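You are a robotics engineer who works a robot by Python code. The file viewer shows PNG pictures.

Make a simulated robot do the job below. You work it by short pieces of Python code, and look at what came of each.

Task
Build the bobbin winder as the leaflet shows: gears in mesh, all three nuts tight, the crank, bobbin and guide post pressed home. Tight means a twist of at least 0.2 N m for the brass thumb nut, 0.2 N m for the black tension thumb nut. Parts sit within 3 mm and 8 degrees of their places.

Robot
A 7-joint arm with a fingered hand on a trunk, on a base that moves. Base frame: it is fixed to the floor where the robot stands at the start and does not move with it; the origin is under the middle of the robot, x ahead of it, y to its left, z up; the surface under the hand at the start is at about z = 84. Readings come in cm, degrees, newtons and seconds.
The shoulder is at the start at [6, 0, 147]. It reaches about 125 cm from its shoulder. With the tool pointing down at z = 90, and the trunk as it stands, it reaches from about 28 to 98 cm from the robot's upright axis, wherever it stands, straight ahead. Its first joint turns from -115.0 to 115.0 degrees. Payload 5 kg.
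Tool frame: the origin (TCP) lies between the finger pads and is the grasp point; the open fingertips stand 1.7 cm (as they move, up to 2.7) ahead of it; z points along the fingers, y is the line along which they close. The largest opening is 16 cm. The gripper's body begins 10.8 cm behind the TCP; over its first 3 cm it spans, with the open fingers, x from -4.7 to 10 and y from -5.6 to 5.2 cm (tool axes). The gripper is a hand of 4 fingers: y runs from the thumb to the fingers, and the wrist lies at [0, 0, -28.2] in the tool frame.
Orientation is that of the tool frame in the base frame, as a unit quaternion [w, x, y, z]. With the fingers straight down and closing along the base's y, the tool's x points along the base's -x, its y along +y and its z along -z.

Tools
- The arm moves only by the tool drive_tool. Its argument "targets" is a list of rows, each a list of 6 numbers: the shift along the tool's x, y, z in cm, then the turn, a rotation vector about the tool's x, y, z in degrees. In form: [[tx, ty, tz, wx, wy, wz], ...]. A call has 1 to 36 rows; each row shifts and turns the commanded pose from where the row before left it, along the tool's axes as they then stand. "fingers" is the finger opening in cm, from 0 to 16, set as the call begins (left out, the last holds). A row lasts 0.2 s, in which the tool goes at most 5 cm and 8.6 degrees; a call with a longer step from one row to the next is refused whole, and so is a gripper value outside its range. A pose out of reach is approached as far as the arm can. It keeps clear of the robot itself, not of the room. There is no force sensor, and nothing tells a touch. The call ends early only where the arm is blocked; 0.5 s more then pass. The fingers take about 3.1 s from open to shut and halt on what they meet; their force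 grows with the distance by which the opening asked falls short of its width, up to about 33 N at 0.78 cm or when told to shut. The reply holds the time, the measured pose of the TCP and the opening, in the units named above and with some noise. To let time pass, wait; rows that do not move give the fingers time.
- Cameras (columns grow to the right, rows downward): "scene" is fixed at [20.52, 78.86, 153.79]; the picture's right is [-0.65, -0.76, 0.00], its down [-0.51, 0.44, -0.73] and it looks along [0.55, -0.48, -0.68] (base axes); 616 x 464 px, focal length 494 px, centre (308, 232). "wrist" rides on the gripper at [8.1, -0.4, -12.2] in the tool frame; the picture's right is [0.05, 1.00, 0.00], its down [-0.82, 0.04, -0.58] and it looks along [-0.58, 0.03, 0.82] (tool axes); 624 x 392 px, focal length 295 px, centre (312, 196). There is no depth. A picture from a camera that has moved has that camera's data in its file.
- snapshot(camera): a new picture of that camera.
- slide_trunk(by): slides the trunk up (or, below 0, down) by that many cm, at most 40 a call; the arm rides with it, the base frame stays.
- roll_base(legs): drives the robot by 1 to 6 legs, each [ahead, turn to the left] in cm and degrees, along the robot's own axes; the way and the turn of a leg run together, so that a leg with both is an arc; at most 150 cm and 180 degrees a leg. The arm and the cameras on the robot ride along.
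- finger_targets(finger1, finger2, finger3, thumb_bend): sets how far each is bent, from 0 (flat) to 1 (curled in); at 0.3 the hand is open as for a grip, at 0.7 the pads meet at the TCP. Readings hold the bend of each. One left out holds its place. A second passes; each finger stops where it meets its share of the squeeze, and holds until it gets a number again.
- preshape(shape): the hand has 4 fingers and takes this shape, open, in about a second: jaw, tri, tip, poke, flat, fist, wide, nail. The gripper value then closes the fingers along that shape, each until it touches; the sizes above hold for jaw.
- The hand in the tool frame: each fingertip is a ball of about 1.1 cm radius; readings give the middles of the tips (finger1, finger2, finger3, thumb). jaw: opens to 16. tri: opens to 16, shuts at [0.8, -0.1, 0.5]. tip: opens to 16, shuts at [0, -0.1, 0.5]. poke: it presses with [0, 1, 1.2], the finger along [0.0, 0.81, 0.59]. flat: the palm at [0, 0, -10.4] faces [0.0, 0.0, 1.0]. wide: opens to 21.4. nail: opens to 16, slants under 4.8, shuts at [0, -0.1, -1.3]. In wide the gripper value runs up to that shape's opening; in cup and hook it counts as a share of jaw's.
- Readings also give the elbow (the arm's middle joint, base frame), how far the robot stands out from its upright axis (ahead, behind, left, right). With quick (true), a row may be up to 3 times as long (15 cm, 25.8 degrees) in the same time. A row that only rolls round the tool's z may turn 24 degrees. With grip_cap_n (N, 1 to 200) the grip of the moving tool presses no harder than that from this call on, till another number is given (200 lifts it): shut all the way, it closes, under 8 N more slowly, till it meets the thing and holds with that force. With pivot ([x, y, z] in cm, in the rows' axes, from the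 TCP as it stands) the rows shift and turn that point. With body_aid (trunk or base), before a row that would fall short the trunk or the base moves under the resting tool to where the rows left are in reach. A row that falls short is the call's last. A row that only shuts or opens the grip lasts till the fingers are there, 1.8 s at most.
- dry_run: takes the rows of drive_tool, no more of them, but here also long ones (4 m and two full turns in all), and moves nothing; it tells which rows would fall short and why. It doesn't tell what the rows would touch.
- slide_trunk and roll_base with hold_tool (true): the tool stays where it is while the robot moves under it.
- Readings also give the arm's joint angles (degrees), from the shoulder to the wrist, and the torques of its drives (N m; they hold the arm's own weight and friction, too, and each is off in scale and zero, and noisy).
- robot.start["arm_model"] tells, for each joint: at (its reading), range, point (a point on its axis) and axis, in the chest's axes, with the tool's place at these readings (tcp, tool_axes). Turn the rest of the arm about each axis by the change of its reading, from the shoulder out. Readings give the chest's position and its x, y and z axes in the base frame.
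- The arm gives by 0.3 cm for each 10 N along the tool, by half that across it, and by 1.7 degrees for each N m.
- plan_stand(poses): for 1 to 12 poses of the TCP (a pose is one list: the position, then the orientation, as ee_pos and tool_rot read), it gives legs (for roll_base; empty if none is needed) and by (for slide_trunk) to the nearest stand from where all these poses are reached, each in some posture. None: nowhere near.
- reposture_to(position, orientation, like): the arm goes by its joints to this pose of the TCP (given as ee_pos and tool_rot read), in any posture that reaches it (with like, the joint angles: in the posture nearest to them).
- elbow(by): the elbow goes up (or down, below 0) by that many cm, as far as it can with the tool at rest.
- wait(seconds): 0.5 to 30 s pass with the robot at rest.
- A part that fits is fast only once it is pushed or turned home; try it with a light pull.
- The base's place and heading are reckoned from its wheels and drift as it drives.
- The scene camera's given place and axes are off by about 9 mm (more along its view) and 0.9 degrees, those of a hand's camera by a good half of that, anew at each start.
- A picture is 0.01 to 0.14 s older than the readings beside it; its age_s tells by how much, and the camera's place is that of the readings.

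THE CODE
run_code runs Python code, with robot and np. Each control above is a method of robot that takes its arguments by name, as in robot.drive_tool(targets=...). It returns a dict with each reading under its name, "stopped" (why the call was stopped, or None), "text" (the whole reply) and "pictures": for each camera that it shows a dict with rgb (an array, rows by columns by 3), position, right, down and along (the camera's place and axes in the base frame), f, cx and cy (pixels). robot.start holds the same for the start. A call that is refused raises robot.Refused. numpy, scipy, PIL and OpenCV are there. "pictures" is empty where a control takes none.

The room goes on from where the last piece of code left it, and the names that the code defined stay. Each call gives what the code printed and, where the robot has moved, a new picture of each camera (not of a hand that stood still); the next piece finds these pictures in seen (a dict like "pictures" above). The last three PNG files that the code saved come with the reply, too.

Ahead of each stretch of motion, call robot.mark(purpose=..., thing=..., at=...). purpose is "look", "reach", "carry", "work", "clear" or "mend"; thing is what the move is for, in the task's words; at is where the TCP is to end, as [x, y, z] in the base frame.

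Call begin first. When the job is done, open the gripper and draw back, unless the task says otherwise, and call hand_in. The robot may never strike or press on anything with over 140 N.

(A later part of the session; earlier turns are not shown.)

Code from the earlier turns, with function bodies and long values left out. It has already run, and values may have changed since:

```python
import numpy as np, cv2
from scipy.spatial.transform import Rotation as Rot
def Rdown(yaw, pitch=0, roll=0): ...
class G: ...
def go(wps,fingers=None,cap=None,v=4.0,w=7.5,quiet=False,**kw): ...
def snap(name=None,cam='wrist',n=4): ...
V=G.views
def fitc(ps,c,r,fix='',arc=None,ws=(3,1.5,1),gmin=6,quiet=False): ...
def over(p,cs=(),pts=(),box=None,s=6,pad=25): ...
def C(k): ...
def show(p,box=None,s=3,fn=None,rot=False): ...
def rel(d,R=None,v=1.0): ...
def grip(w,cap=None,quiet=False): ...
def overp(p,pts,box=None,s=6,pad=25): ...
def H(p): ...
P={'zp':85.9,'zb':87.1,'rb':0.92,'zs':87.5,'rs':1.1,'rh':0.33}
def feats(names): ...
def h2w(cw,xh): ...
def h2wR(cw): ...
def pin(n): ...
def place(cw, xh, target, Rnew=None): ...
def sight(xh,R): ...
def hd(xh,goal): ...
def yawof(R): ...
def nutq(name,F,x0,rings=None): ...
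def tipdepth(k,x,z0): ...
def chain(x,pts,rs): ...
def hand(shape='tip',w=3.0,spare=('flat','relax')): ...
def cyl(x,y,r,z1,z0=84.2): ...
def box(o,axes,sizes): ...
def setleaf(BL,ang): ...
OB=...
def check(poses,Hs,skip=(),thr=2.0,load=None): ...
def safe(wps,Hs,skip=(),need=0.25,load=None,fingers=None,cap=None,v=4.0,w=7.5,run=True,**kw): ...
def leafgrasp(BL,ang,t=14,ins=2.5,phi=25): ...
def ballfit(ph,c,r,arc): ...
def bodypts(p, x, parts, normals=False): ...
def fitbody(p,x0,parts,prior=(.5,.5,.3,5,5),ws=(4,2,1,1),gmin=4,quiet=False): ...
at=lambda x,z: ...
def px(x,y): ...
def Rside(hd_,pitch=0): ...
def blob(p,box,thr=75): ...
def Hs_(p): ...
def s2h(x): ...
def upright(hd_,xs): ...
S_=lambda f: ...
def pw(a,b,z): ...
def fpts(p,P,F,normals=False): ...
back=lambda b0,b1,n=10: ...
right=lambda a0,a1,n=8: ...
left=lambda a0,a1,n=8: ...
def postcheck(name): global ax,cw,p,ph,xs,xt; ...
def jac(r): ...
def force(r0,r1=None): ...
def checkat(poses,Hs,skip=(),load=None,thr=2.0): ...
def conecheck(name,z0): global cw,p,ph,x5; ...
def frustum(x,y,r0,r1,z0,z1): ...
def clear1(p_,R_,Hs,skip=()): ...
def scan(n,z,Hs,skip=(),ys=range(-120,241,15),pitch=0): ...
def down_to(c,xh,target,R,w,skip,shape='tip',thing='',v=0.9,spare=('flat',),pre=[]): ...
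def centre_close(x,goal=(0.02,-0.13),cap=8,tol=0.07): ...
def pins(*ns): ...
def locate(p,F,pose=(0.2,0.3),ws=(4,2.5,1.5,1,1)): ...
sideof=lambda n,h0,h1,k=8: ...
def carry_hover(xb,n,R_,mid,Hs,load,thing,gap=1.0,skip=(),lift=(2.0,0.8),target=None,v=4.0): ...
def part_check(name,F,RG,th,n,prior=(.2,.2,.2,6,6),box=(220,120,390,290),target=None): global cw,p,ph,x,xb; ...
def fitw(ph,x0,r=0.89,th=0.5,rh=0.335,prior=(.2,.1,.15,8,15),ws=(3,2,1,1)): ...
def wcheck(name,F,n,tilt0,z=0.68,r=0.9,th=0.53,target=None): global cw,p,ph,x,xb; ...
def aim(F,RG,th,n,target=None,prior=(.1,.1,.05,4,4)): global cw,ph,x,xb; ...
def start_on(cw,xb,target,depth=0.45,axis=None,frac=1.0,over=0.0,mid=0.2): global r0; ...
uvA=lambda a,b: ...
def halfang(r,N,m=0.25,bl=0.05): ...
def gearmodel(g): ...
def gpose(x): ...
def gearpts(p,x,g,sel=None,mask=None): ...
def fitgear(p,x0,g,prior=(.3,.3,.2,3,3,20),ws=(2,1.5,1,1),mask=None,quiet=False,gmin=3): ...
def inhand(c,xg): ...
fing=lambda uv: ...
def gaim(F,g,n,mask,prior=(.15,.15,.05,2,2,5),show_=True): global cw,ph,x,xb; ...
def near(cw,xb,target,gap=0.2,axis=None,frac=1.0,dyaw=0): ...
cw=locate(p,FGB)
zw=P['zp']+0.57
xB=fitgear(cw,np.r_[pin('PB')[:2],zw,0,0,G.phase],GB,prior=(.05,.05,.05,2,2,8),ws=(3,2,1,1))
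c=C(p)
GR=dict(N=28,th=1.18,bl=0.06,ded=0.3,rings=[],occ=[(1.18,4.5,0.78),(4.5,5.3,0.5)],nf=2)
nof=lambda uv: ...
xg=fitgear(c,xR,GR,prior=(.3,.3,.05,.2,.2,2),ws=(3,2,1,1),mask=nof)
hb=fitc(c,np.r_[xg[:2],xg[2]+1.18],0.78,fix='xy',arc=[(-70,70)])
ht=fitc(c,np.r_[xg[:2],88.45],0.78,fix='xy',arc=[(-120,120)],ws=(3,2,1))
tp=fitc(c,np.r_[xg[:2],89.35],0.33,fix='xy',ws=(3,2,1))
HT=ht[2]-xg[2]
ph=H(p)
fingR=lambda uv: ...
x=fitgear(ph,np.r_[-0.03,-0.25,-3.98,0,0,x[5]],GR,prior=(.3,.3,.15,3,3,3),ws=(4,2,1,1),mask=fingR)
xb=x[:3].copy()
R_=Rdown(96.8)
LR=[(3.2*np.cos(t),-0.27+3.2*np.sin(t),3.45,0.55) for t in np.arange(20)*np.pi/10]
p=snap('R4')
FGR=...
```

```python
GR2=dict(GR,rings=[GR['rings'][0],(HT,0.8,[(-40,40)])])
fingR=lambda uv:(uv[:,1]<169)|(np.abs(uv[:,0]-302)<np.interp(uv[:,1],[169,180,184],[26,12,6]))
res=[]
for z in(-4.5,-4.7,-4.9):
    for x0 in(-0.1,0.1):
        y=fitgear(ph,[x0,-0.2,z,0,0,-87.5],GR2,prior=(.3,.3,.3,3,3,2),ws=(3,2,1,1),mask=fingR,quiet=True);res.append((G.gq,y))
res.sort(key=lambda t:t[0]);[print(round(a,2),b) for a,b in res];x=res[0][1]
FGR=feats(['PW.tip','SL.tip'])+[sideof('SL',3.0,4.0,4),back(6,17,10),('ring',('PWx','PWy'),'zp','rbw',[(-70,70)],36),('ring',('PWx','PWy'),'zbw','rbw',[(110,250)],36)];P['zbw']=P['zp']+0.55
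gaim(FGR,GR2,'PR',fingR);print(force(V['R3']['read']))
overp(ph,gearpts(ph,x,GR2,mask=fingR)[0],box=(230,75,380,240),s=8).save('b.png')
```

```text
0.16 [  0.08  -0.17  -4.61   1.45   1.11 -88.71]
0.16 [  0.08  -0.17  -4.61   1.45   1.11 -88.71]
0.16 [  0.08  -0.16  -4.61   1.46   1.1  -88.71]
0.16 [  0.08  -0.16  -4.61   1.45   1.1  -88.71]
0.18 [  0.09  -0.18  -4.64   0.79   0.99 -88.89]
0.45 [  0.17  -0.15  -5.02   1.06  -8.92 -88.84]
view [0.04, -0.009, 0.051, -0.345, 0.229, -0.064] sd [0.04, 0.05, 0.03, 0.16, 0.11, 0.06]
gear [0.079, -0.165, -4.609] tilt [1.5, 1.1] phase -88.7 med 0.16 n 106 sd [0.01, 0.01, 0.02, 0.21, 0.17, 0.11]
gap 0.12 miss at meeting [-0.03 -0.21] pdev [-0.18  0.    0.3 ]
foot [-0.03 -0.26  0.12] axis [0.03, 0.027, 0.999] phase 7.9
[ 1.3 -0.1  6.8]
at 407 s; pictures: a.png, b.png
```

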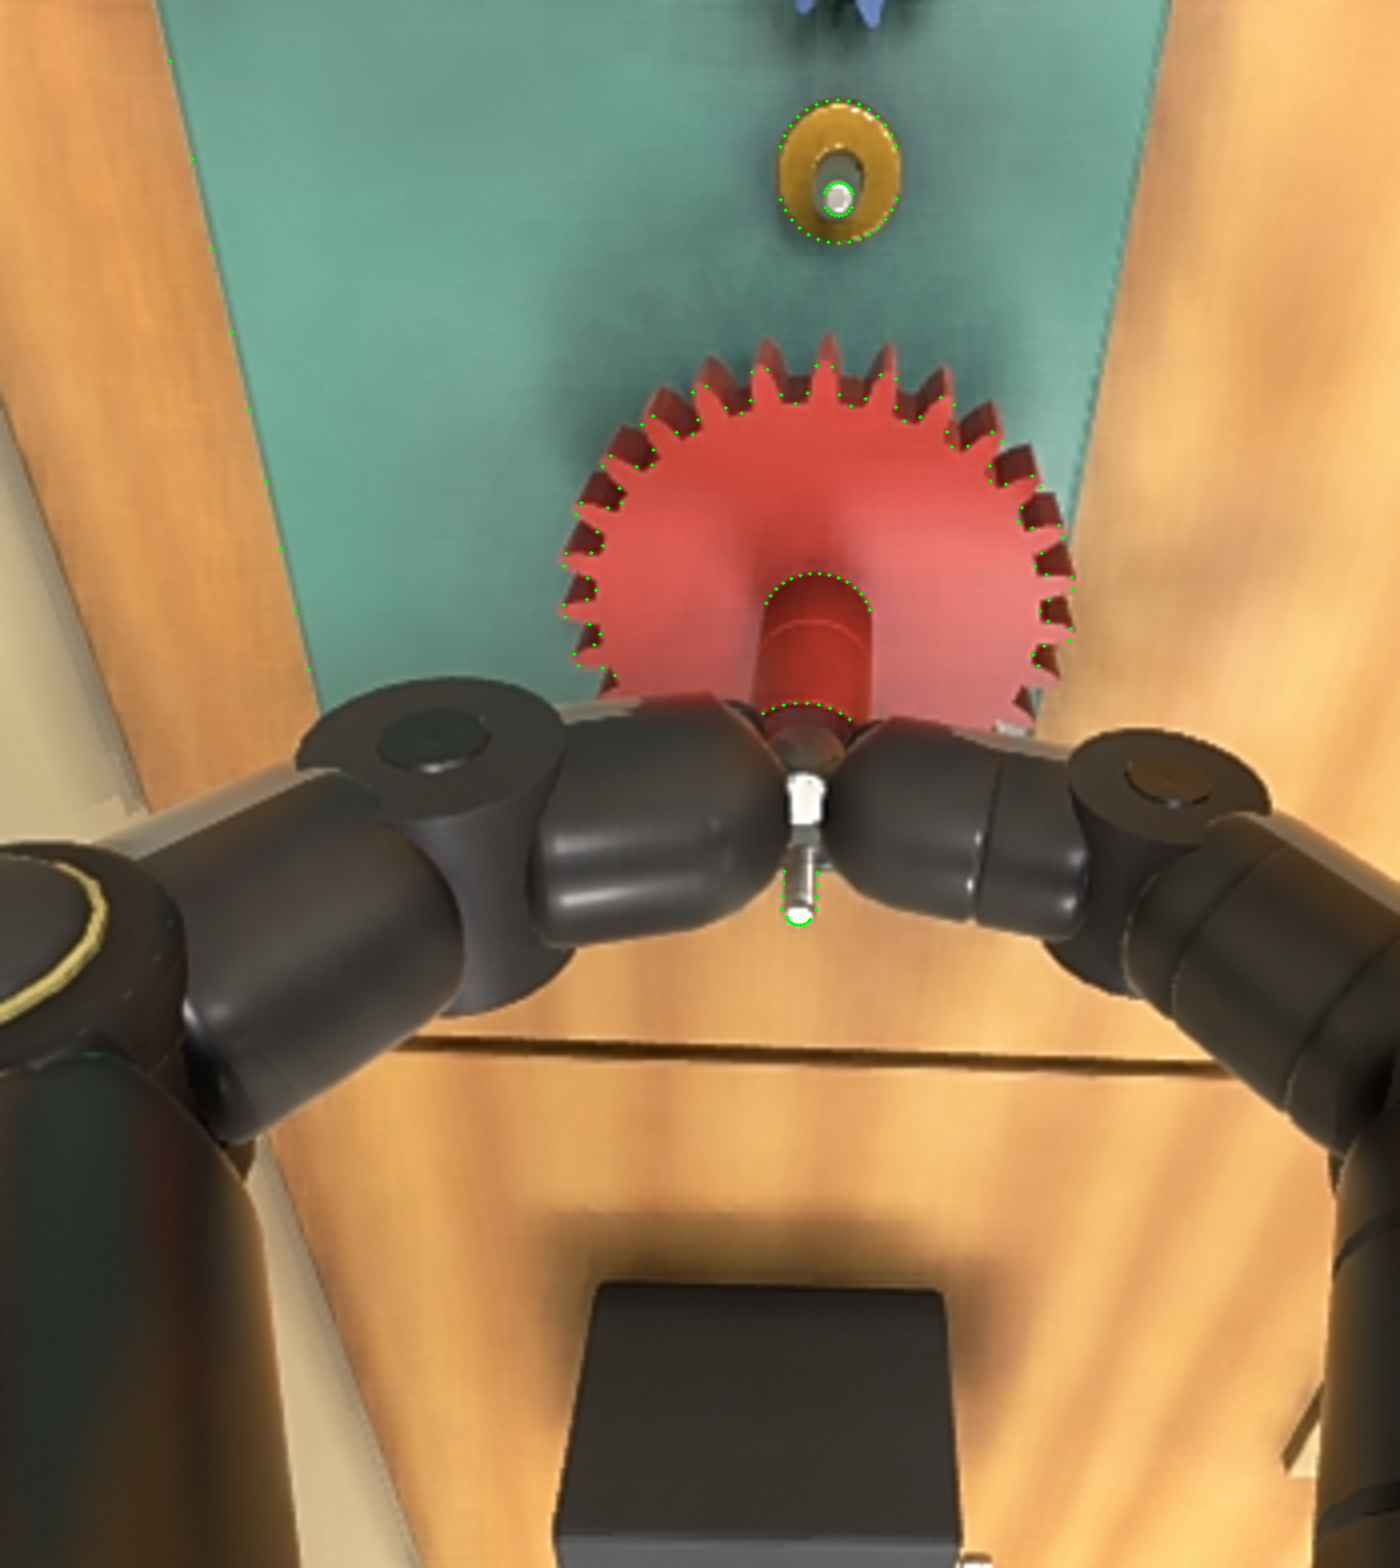

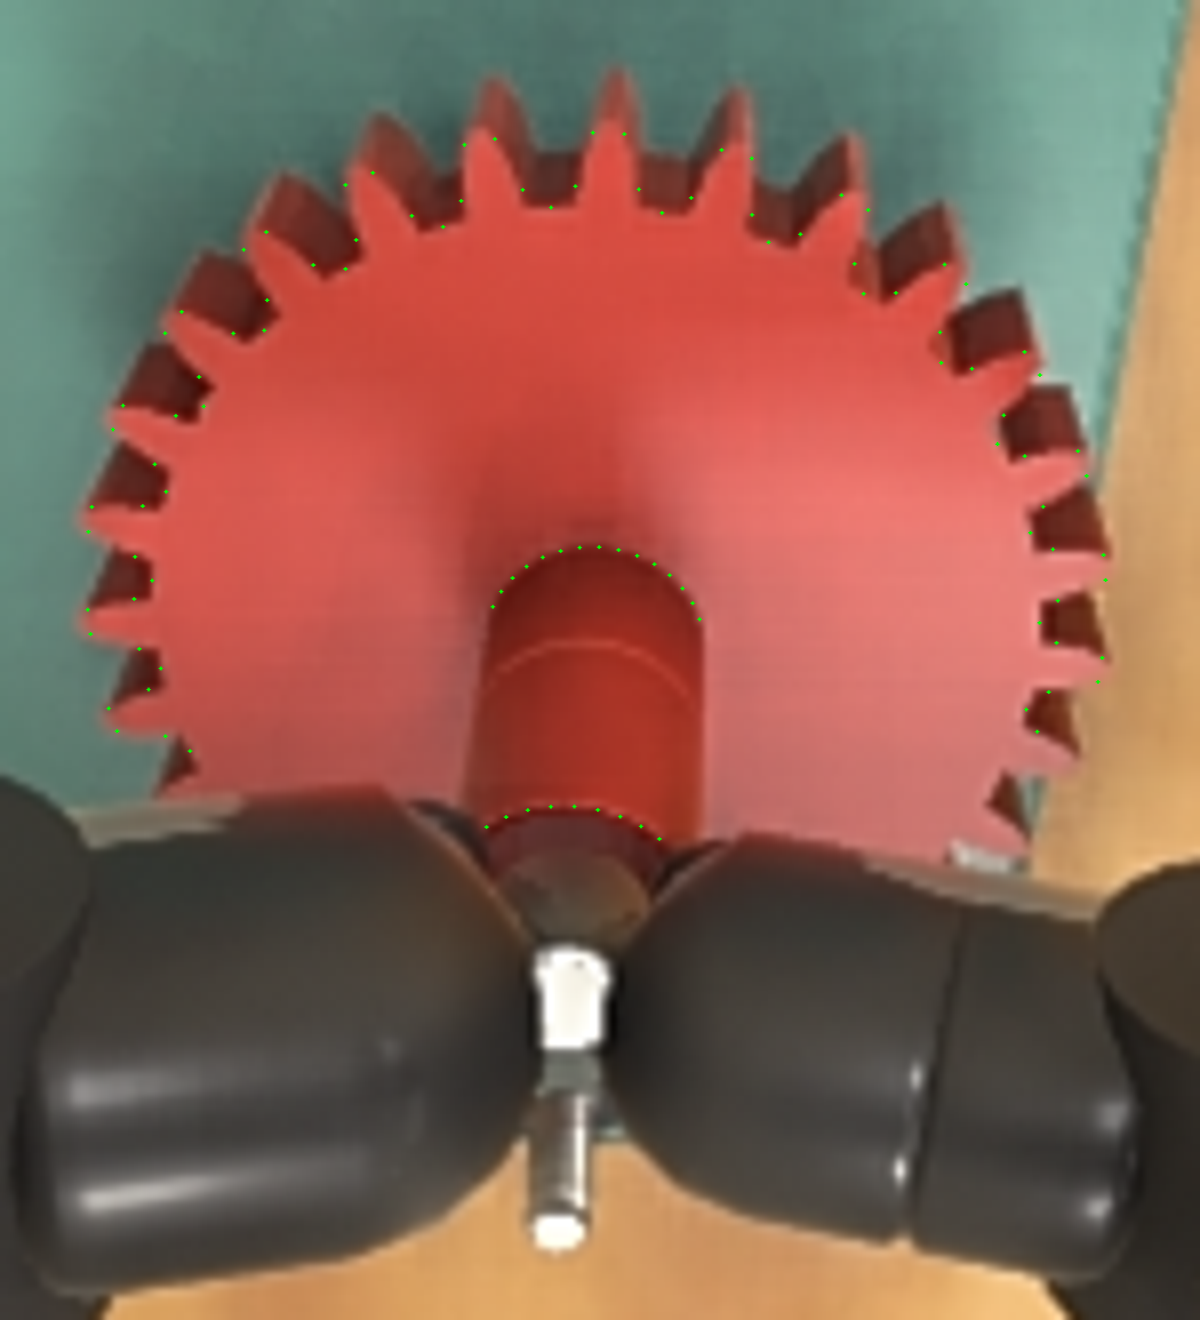

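```python
r0=G.last;aw=h2wR(cw)@gpose(x)[:,2]
Rn=Rot.from_euler('z',2.9,degrees=True).as_matrix()@Rot.from_rotvec(0.8*np.cross(aw,[0,0,1])).as_matrix()@G.R
q=place(cw,xb,pin('PR')+[0,-0.02,0.15],Rn)[0]
go([(q,Rn,0.12),(q+[0,0,-0.55],Rn,0.18)],w=1.2);print(force(r0))
p=snap('R5');ph=H(p)
def refit(g,mask,dz=(-0.2,0,0.2),dp=(-1.5,0,1.5)):
    global x
    res=[]
    for z in dz:
        for a in dp:
            y=fitgear(ph,x+[0,0,z,0,0,a],g,prior=(.3,.3,.3,3,3,2),ws=(3,2,1,1),mask=mask,quiet=True);res.append((G.gq,y))
    x=min(res,key=lambda t:t[0])[1]
refit(GR2,fingR);gaim(FGR,GR2,'PR',fingR)
```

```text
t 408.9 tcp [100.13  55.33  93.06] dev [-0.25 -0.13  0.52] rot [-0.14 -0.06 -0.03] ee-dev [-0.05 -0.01  0.52] grip 0.39 
[-0.3  1.1 -4.7]
view [0.173, 0.033, 0.007, -0.392, 0.119, -0.032] sd [0.04, 0.04, 0.04, 0.15, 0.1, 0.06]
gear [0.099, -0.076, -4.282] tilt [2.1, 1.0] phase -91.5 med 0.14 n 100 sd [0.01, 0.01, 0.02, 0.27, 0.19, 0.13]
gap 0.10 miss at meeting [ 0.   -0.17] pdev [-0.1  -0.18  0.48]
foot [ 0.01 -0.22  0.1 ] axis [0.011, 0.009, 1.0] phase 8.1
at 409 s; pictures: scene, wrist, a.png
```

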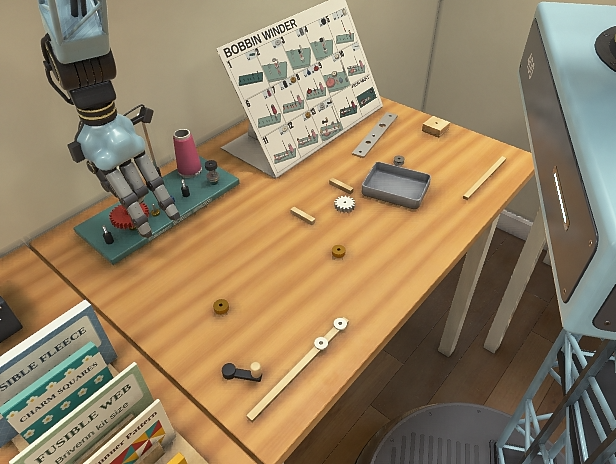

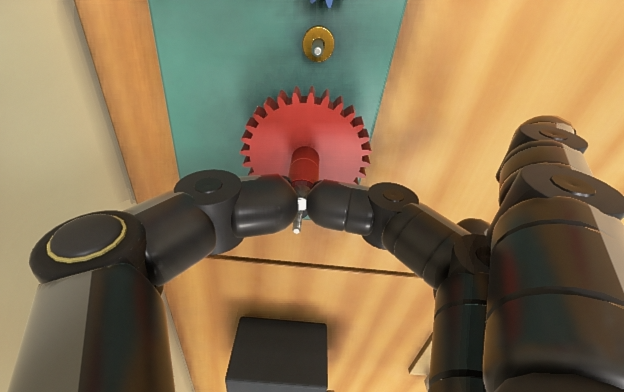

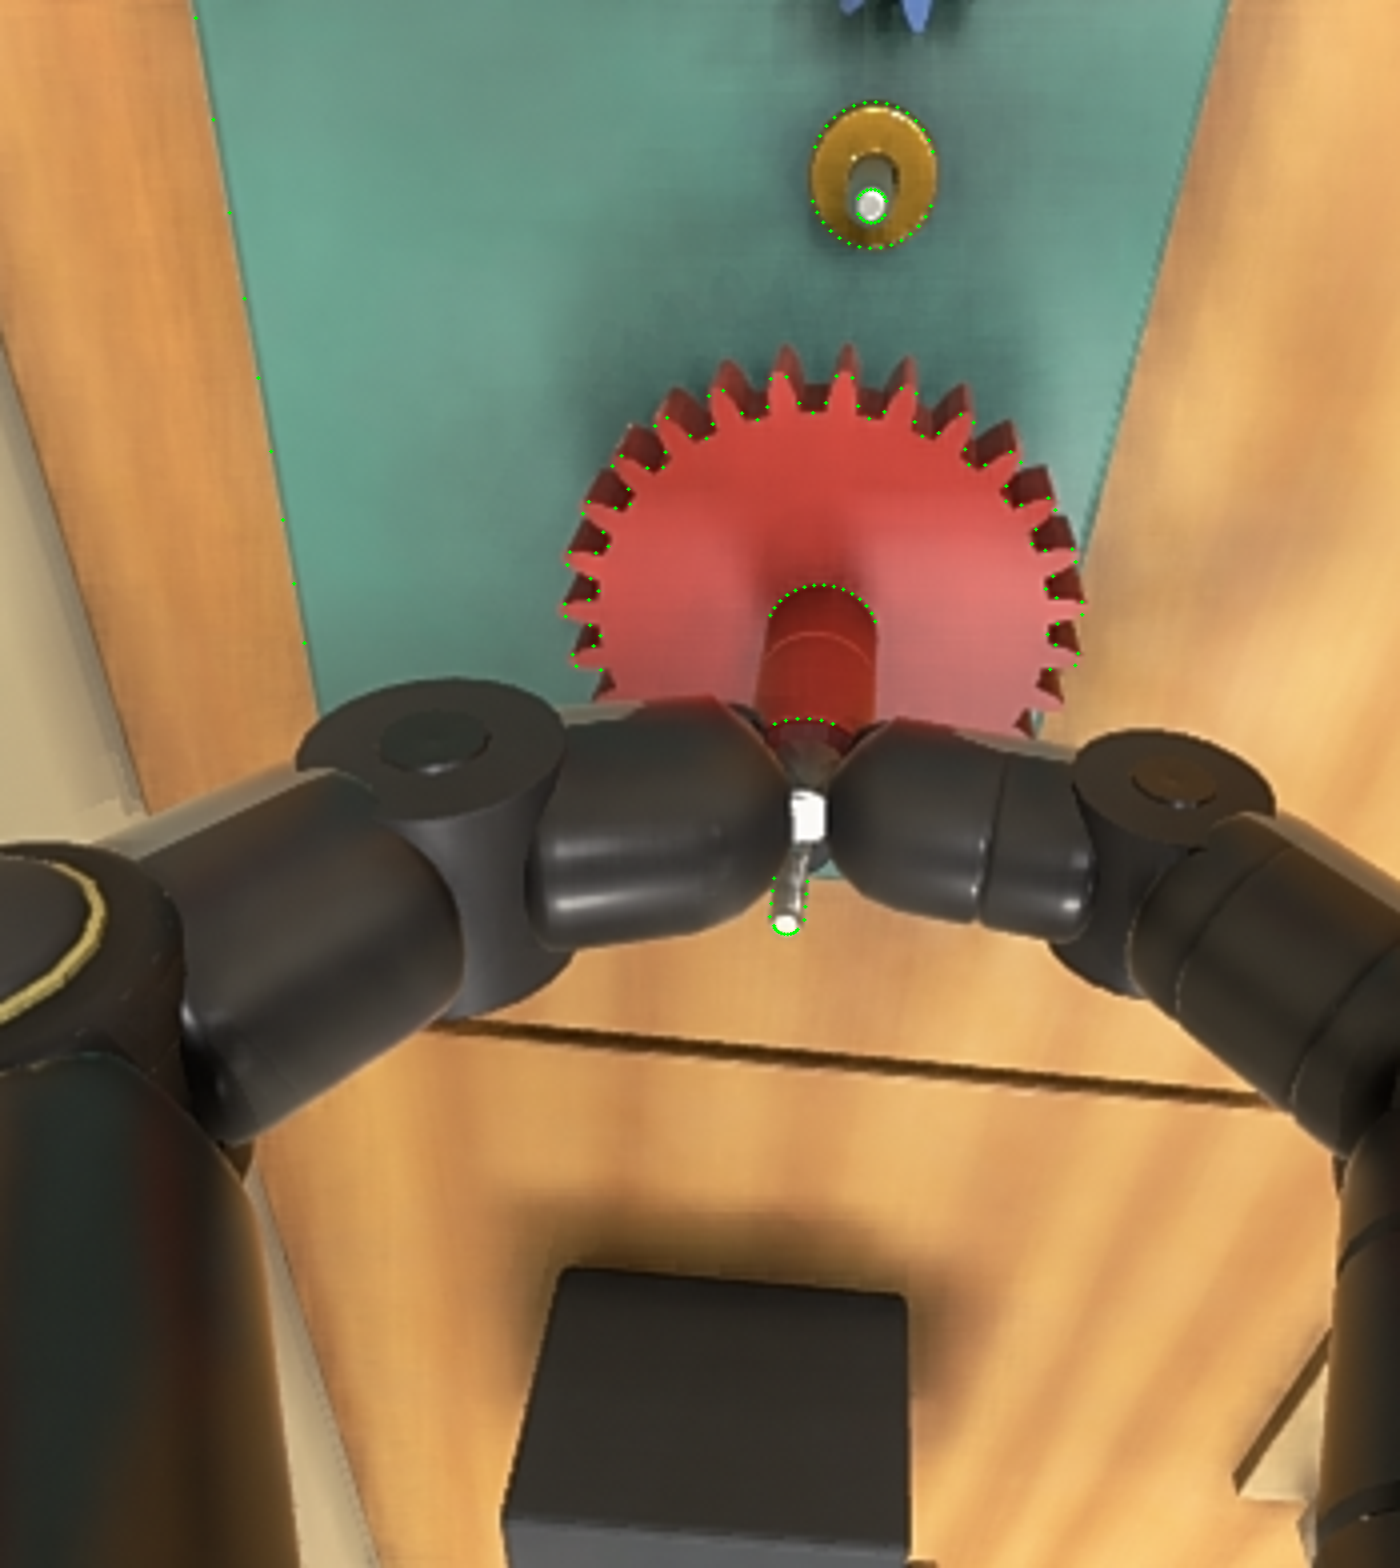

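```python
robot.mark(purpose='mend',thing='red gear',at=(G.p+[0,0.2,0]).round(1).tolist())
go([rel([0,0.03,0.5],v=0.25),rel([0,0.2,0.5],v=0.1),rel([0,0.2,-0.05],v=0.2)]);print(force(r0))
p=snap('R6');ph=H(p);refit(GR2,fingR,dz=(-0.4,-0.2,0));gaim(FGR,GR2,'PR',fingR)
```

```text
t 410.9 tcp [100.27  55.73  92.5 ] dev [-0.11  0.07  0.01] rot [-0.18  0.04  0.03] ee-dev [-0.08  0.23  0.1 ] grip 0.23 
[-0.9 -0.7  5.4]
view [-0.003, -0.019, 0.142, -0.424, 0.216, -0.03] sd [0.03, 0.05, 0.03, 0.16, 0.1, 0.06]
gear [-0.047, -0.124, -4.381] tilt [1.9, 2.4] phase -91.3 med 0.18 n 103 sd [0.01, 0.01, 0.02, 0.24, 0.19, 0.12]
gap -0.43 miss at meeting [ 0.04 -0.23] pdev [-0.15 -0.04  0.1 ]
foot [ 0.01 -0.02 -0.43] axis [0.008, 0.035, 0.999] phase 8.4
at 411 s; pictures: scene, wrist, a.png
```

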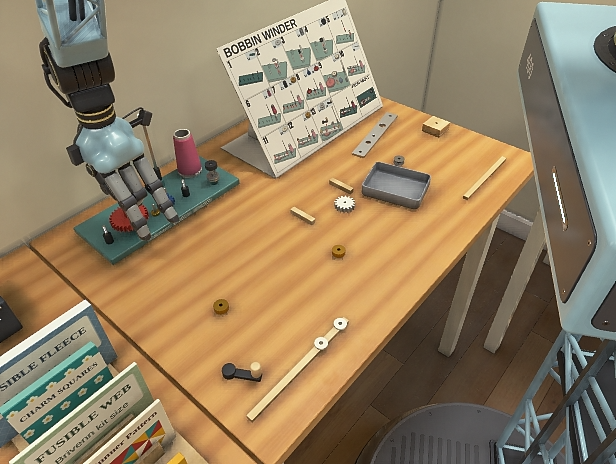

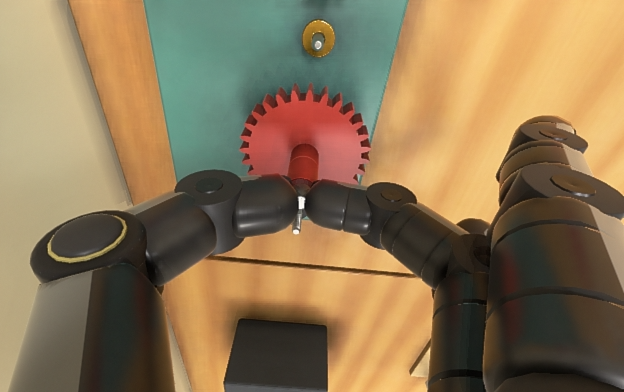

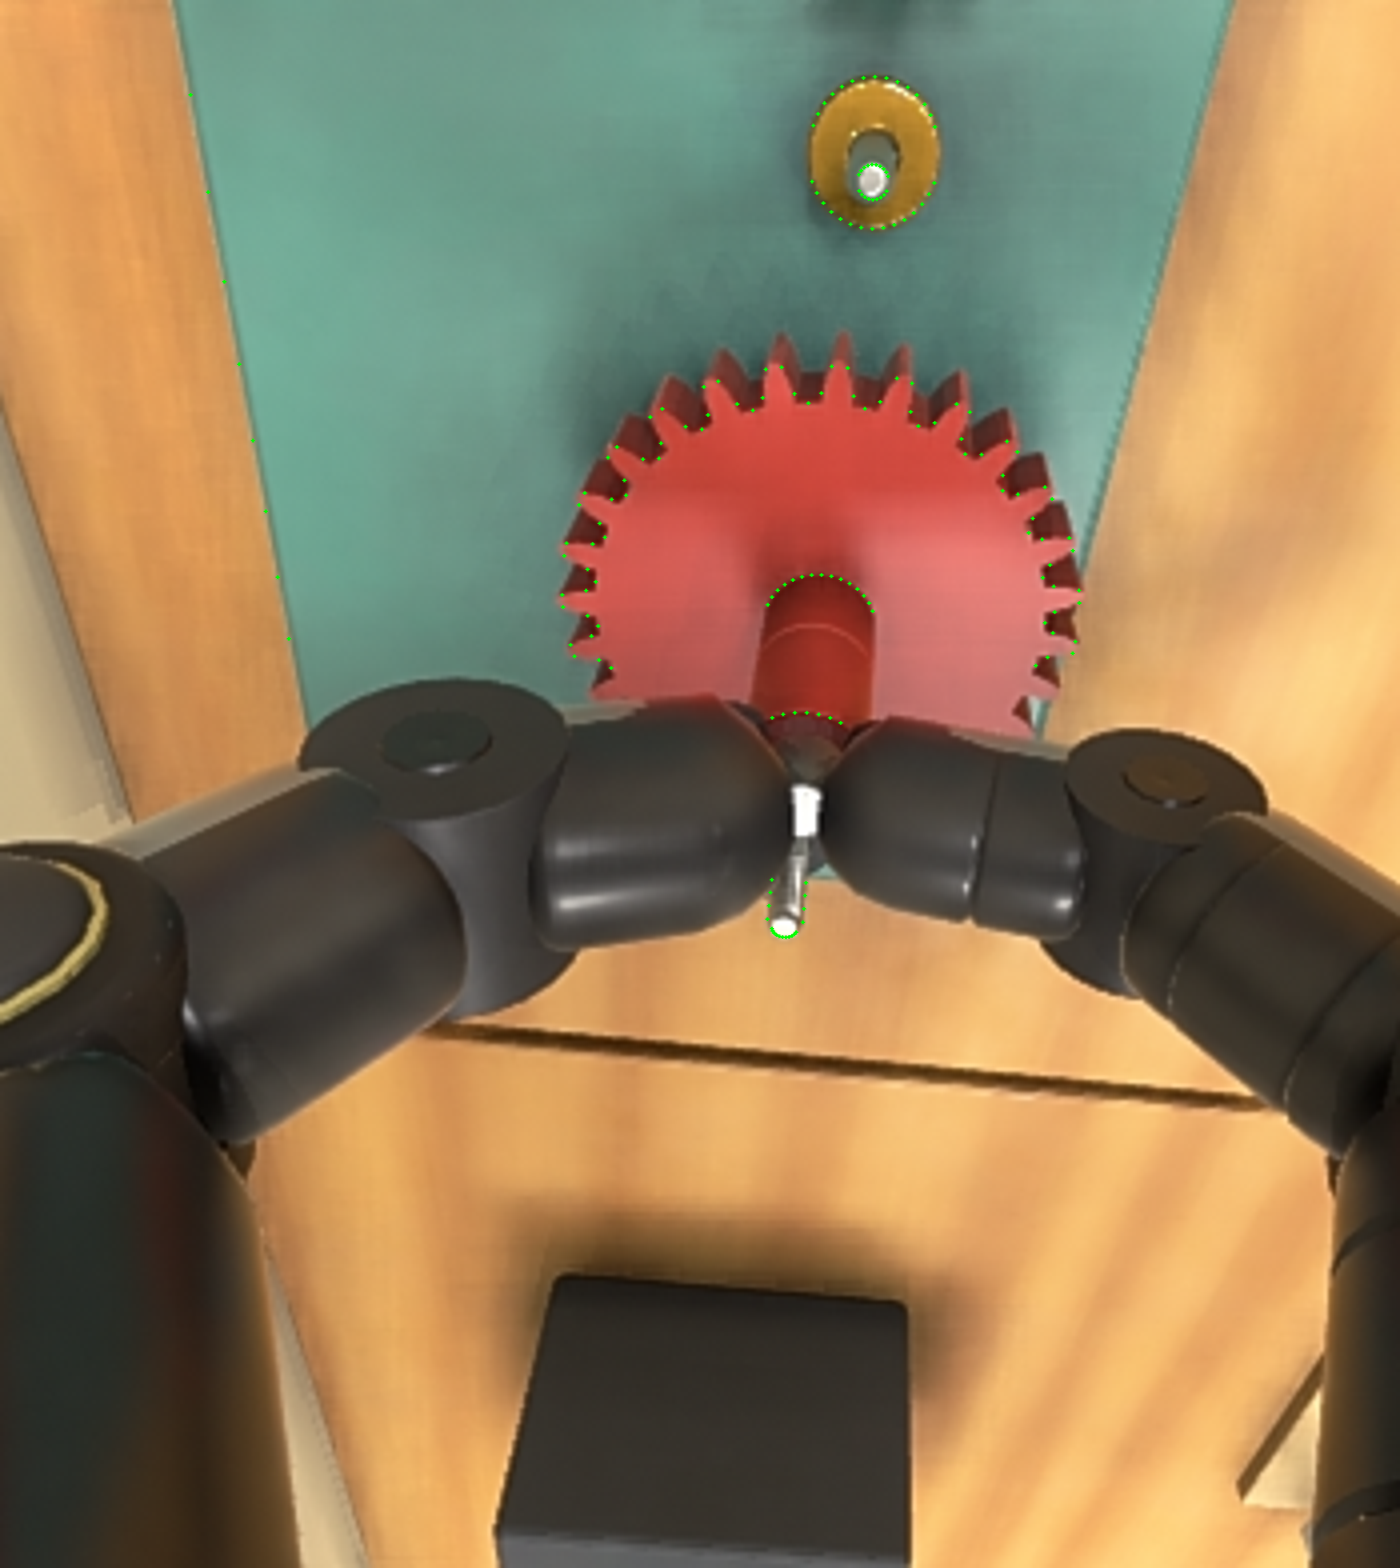

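```python
r0=G.last;robot.mark(purpose='carry',thing='red gear',at=(G.p+[0,0,-1.7]).round(1).tolist())
Rn=Rot.from_euler('z',2.4,degrees=True).as_matrix()@G.R
go([rel([-0.02,-0.1,-0.6],v=0.3),rel([-0.02,-0.1,-1.72],Rn,v=0.35)]);print(force(r0))
p=snap('R7');ph=H(p);refit(GR2,fingR,dz=(-0.2,0,0.2));gaim(FGR,GR2,'PR',fingR);print('foot above plate',h2w(cw,xb)[2]-P['zp'])
```

```text
t 412.9 tcp [100.31  55.54  90.89] dev [-0.05 -0.02  0.12] rot [-0.29  0.17 -0.4 ] ee-dev [-0.18  0.06  0.13] grip 0.26 
[ 0.1  0.5 -2.9]
view [-0.053, -0.031, 0.513, -0.532, -0.042, 0.587] sd [0.06, 0.04, 0.04, 0.17, 0.19, 0.08]
gear [0.063, -0.166, -4.381] tilt [1.3, 1.2] phase -91.6 med 0.17 n 103 sd [0.01, 0.01, 0.02, 0.24, 0.19, 0.12]
gap -1.69 miss at meeting [ 0.14 -1.01] pdev [-0.17 -0.18  0.56]
foot [-0.   -0.15 -1.69] axis [-0.002, 0.016, 1.0] phase 10.7
foot above plate 1.0383951391685287
at 413 s; pictures: scene, wrist, a.png
```

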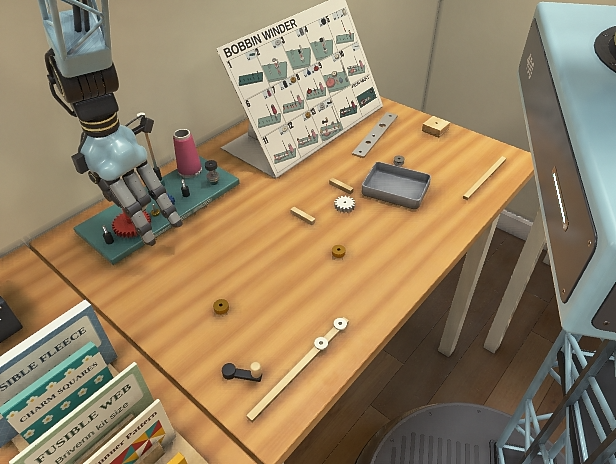

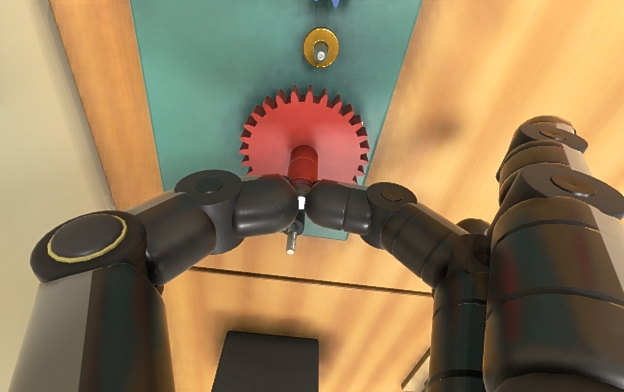

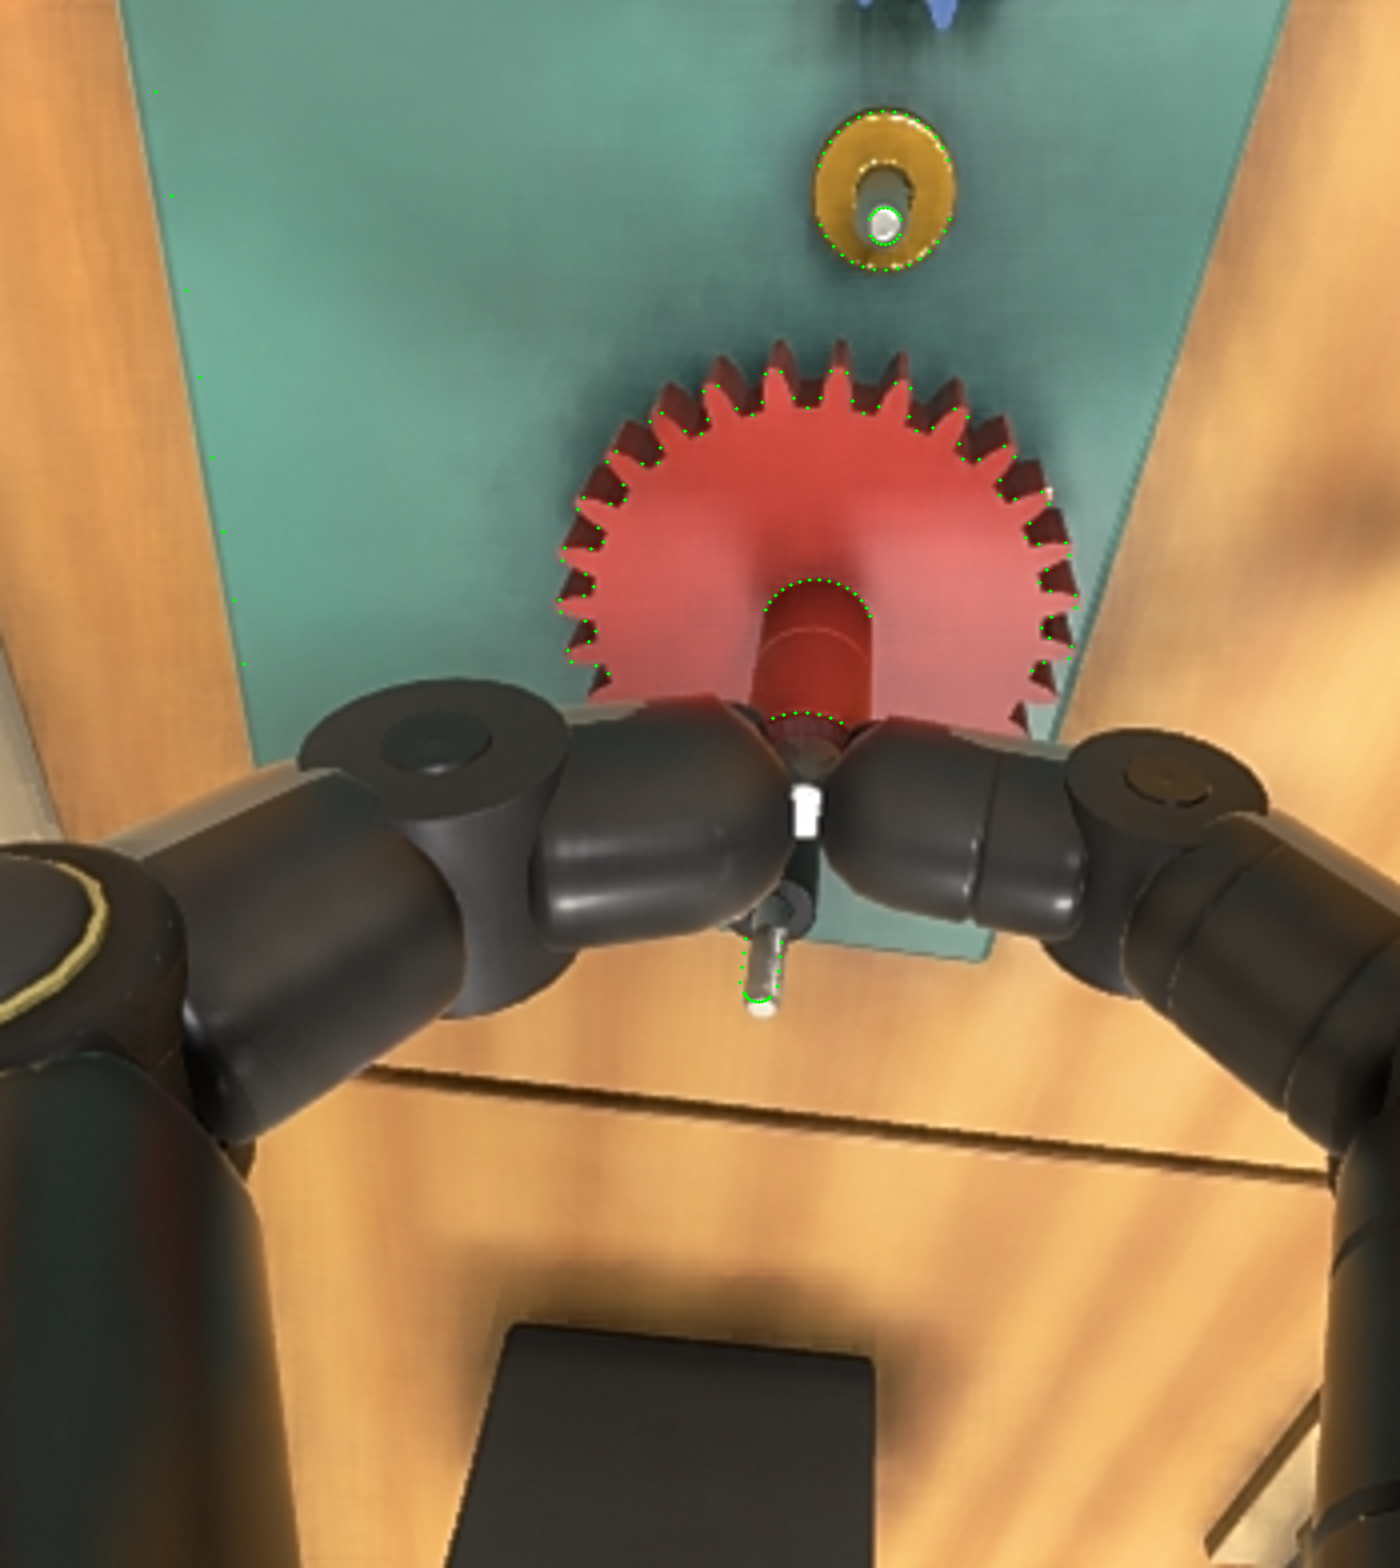

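```python
FGR=feats(['PW.tip','SL.tip'])+[sideof('SL',3.0,4.0,4),back(6,17,10),left(-4,-1.5,6),('ring',('PWx','PWy'),'zp','rbw',[(-70,70)],36),('ring',('PWx','PWy'),'zbw','rbw',[(110,250)],36)]
cw=locate(p,FGR,pose=(0.08,0.2),ws=(6,4,2.5,1.5,1));Rw=h2wR(cw)@gpose(x);ph_=np.degrees(np.arctan2(Rw[1,0],Rw[0,0]));print('foot',h2w(cw,xb)-np.r_[pin('PR')[:2],P['zp']],'phase',ph_)
assert abs(h2w(cw,xb)[2]-P['zp']-0.57)<0.2
robot.mark(purpose='clear',thing='red gear',at=(G.p+[0,0,2]).round(1).tolist())
grip(2.4)
p=snap('R8');cw=locate(p,FGR,pose=(0.08,0.2),ws=(6,4,2.5,1.5,1))
mk=lambda uv:(uv[:,1]<168)|(np.abs(uv[:,0]-302)<15)
xR=fitgear(cw,np.r_[pin('PR')[:2],zw,0,0,ph_],GR,prior=(.05,.05,.1,2,2,2),ws=(3,2,1,1),mask=mk);overp(cw,np.r_[fpts(cw,P,FGR),gearpts(cw,xR,GR,mask=mk)[0]],box=(100,0,450,300),s=4.5).save('a.png')
u=96.36;fB=((u-xB[5])*10/360)%1;fR=((u+180-xR[5])*28/360)%1;print(fB,fR)
```

```text
view [-0.087, -0.038, 0.067, -0.235, 0.075, 0.011] sd [0.03, 0.02, 0.03, 0.1, 0.08, 0.05]
foot [ 0.01 -0.06  0.64] phase 10.106794749242374
t 414.6 tcp [100.22  55.54  90.74] dev [-0.14 -0.03 -0.03] rot [-0.25  0.14 -0.27] ee-dev [-0.13  0.07 -0.02] grip 2.49 
tips [-0.06, 2.3, -1.21] [-0.1, -2.53, -1.37]
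view [-0.026, -0.036, 0.076, -0.239, 0.044, -0.145] sd [0.03, 0.02, 0.03, 0.1, 0.08, 0.05]
gear [100.445, 55.614, 86.529] tilt [-0.6, -0.3] phase 10.1 med 0.22 n 132 sd [0.01, 0.01, 0.02, 0.16, 0.12, 0.1]
0.6560693922761283 0.7092000271495067
at 415 s; pictures: scene, wrist, a.png
```

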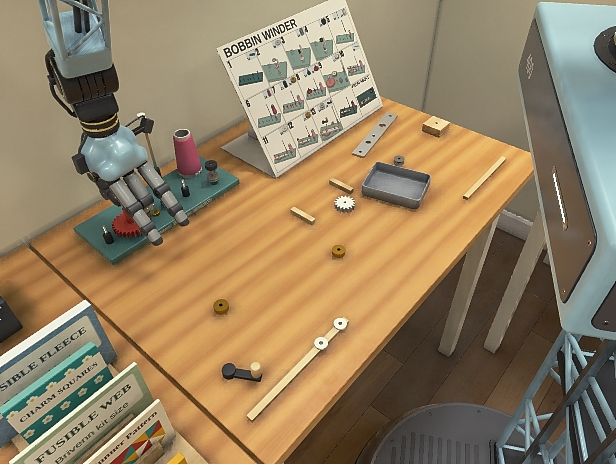

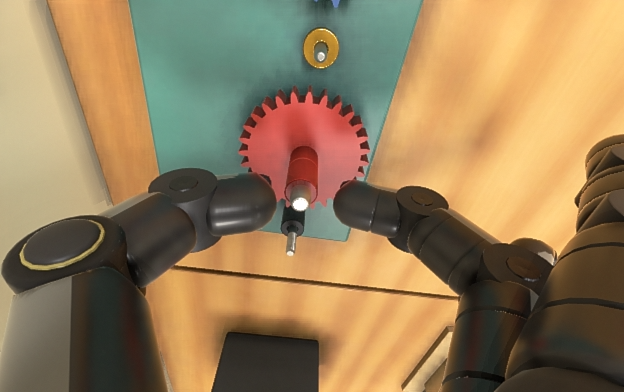

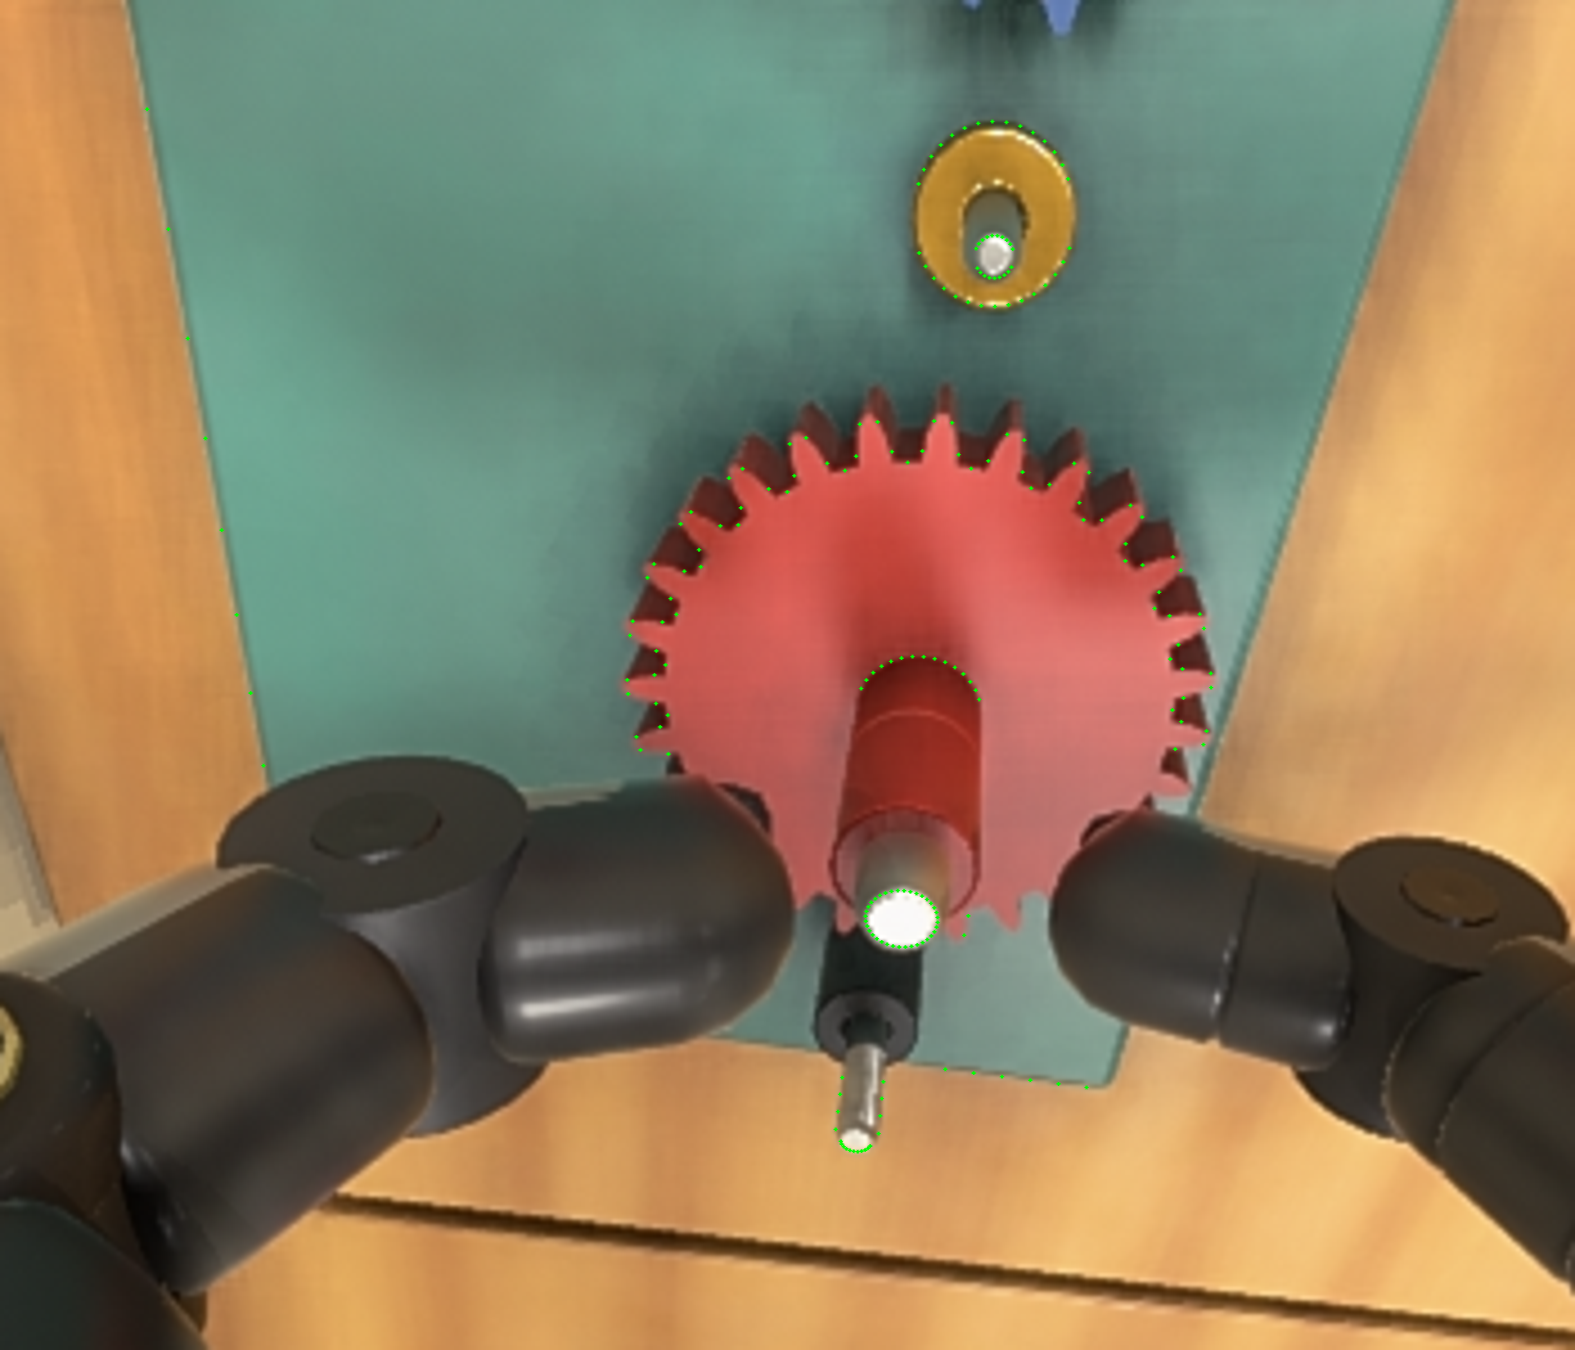

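```python
OB['redG']=cyl(*pin('PR')[:2],3.75,87.7);OB['redS']=cyl(*pin('PR')[:2],0.8,91.95)
sc=C(snap('S9','scene'));show(sc,(280,100,460,235),8,'a.png')
```

```text
at 415 s; pictures: a.png
```

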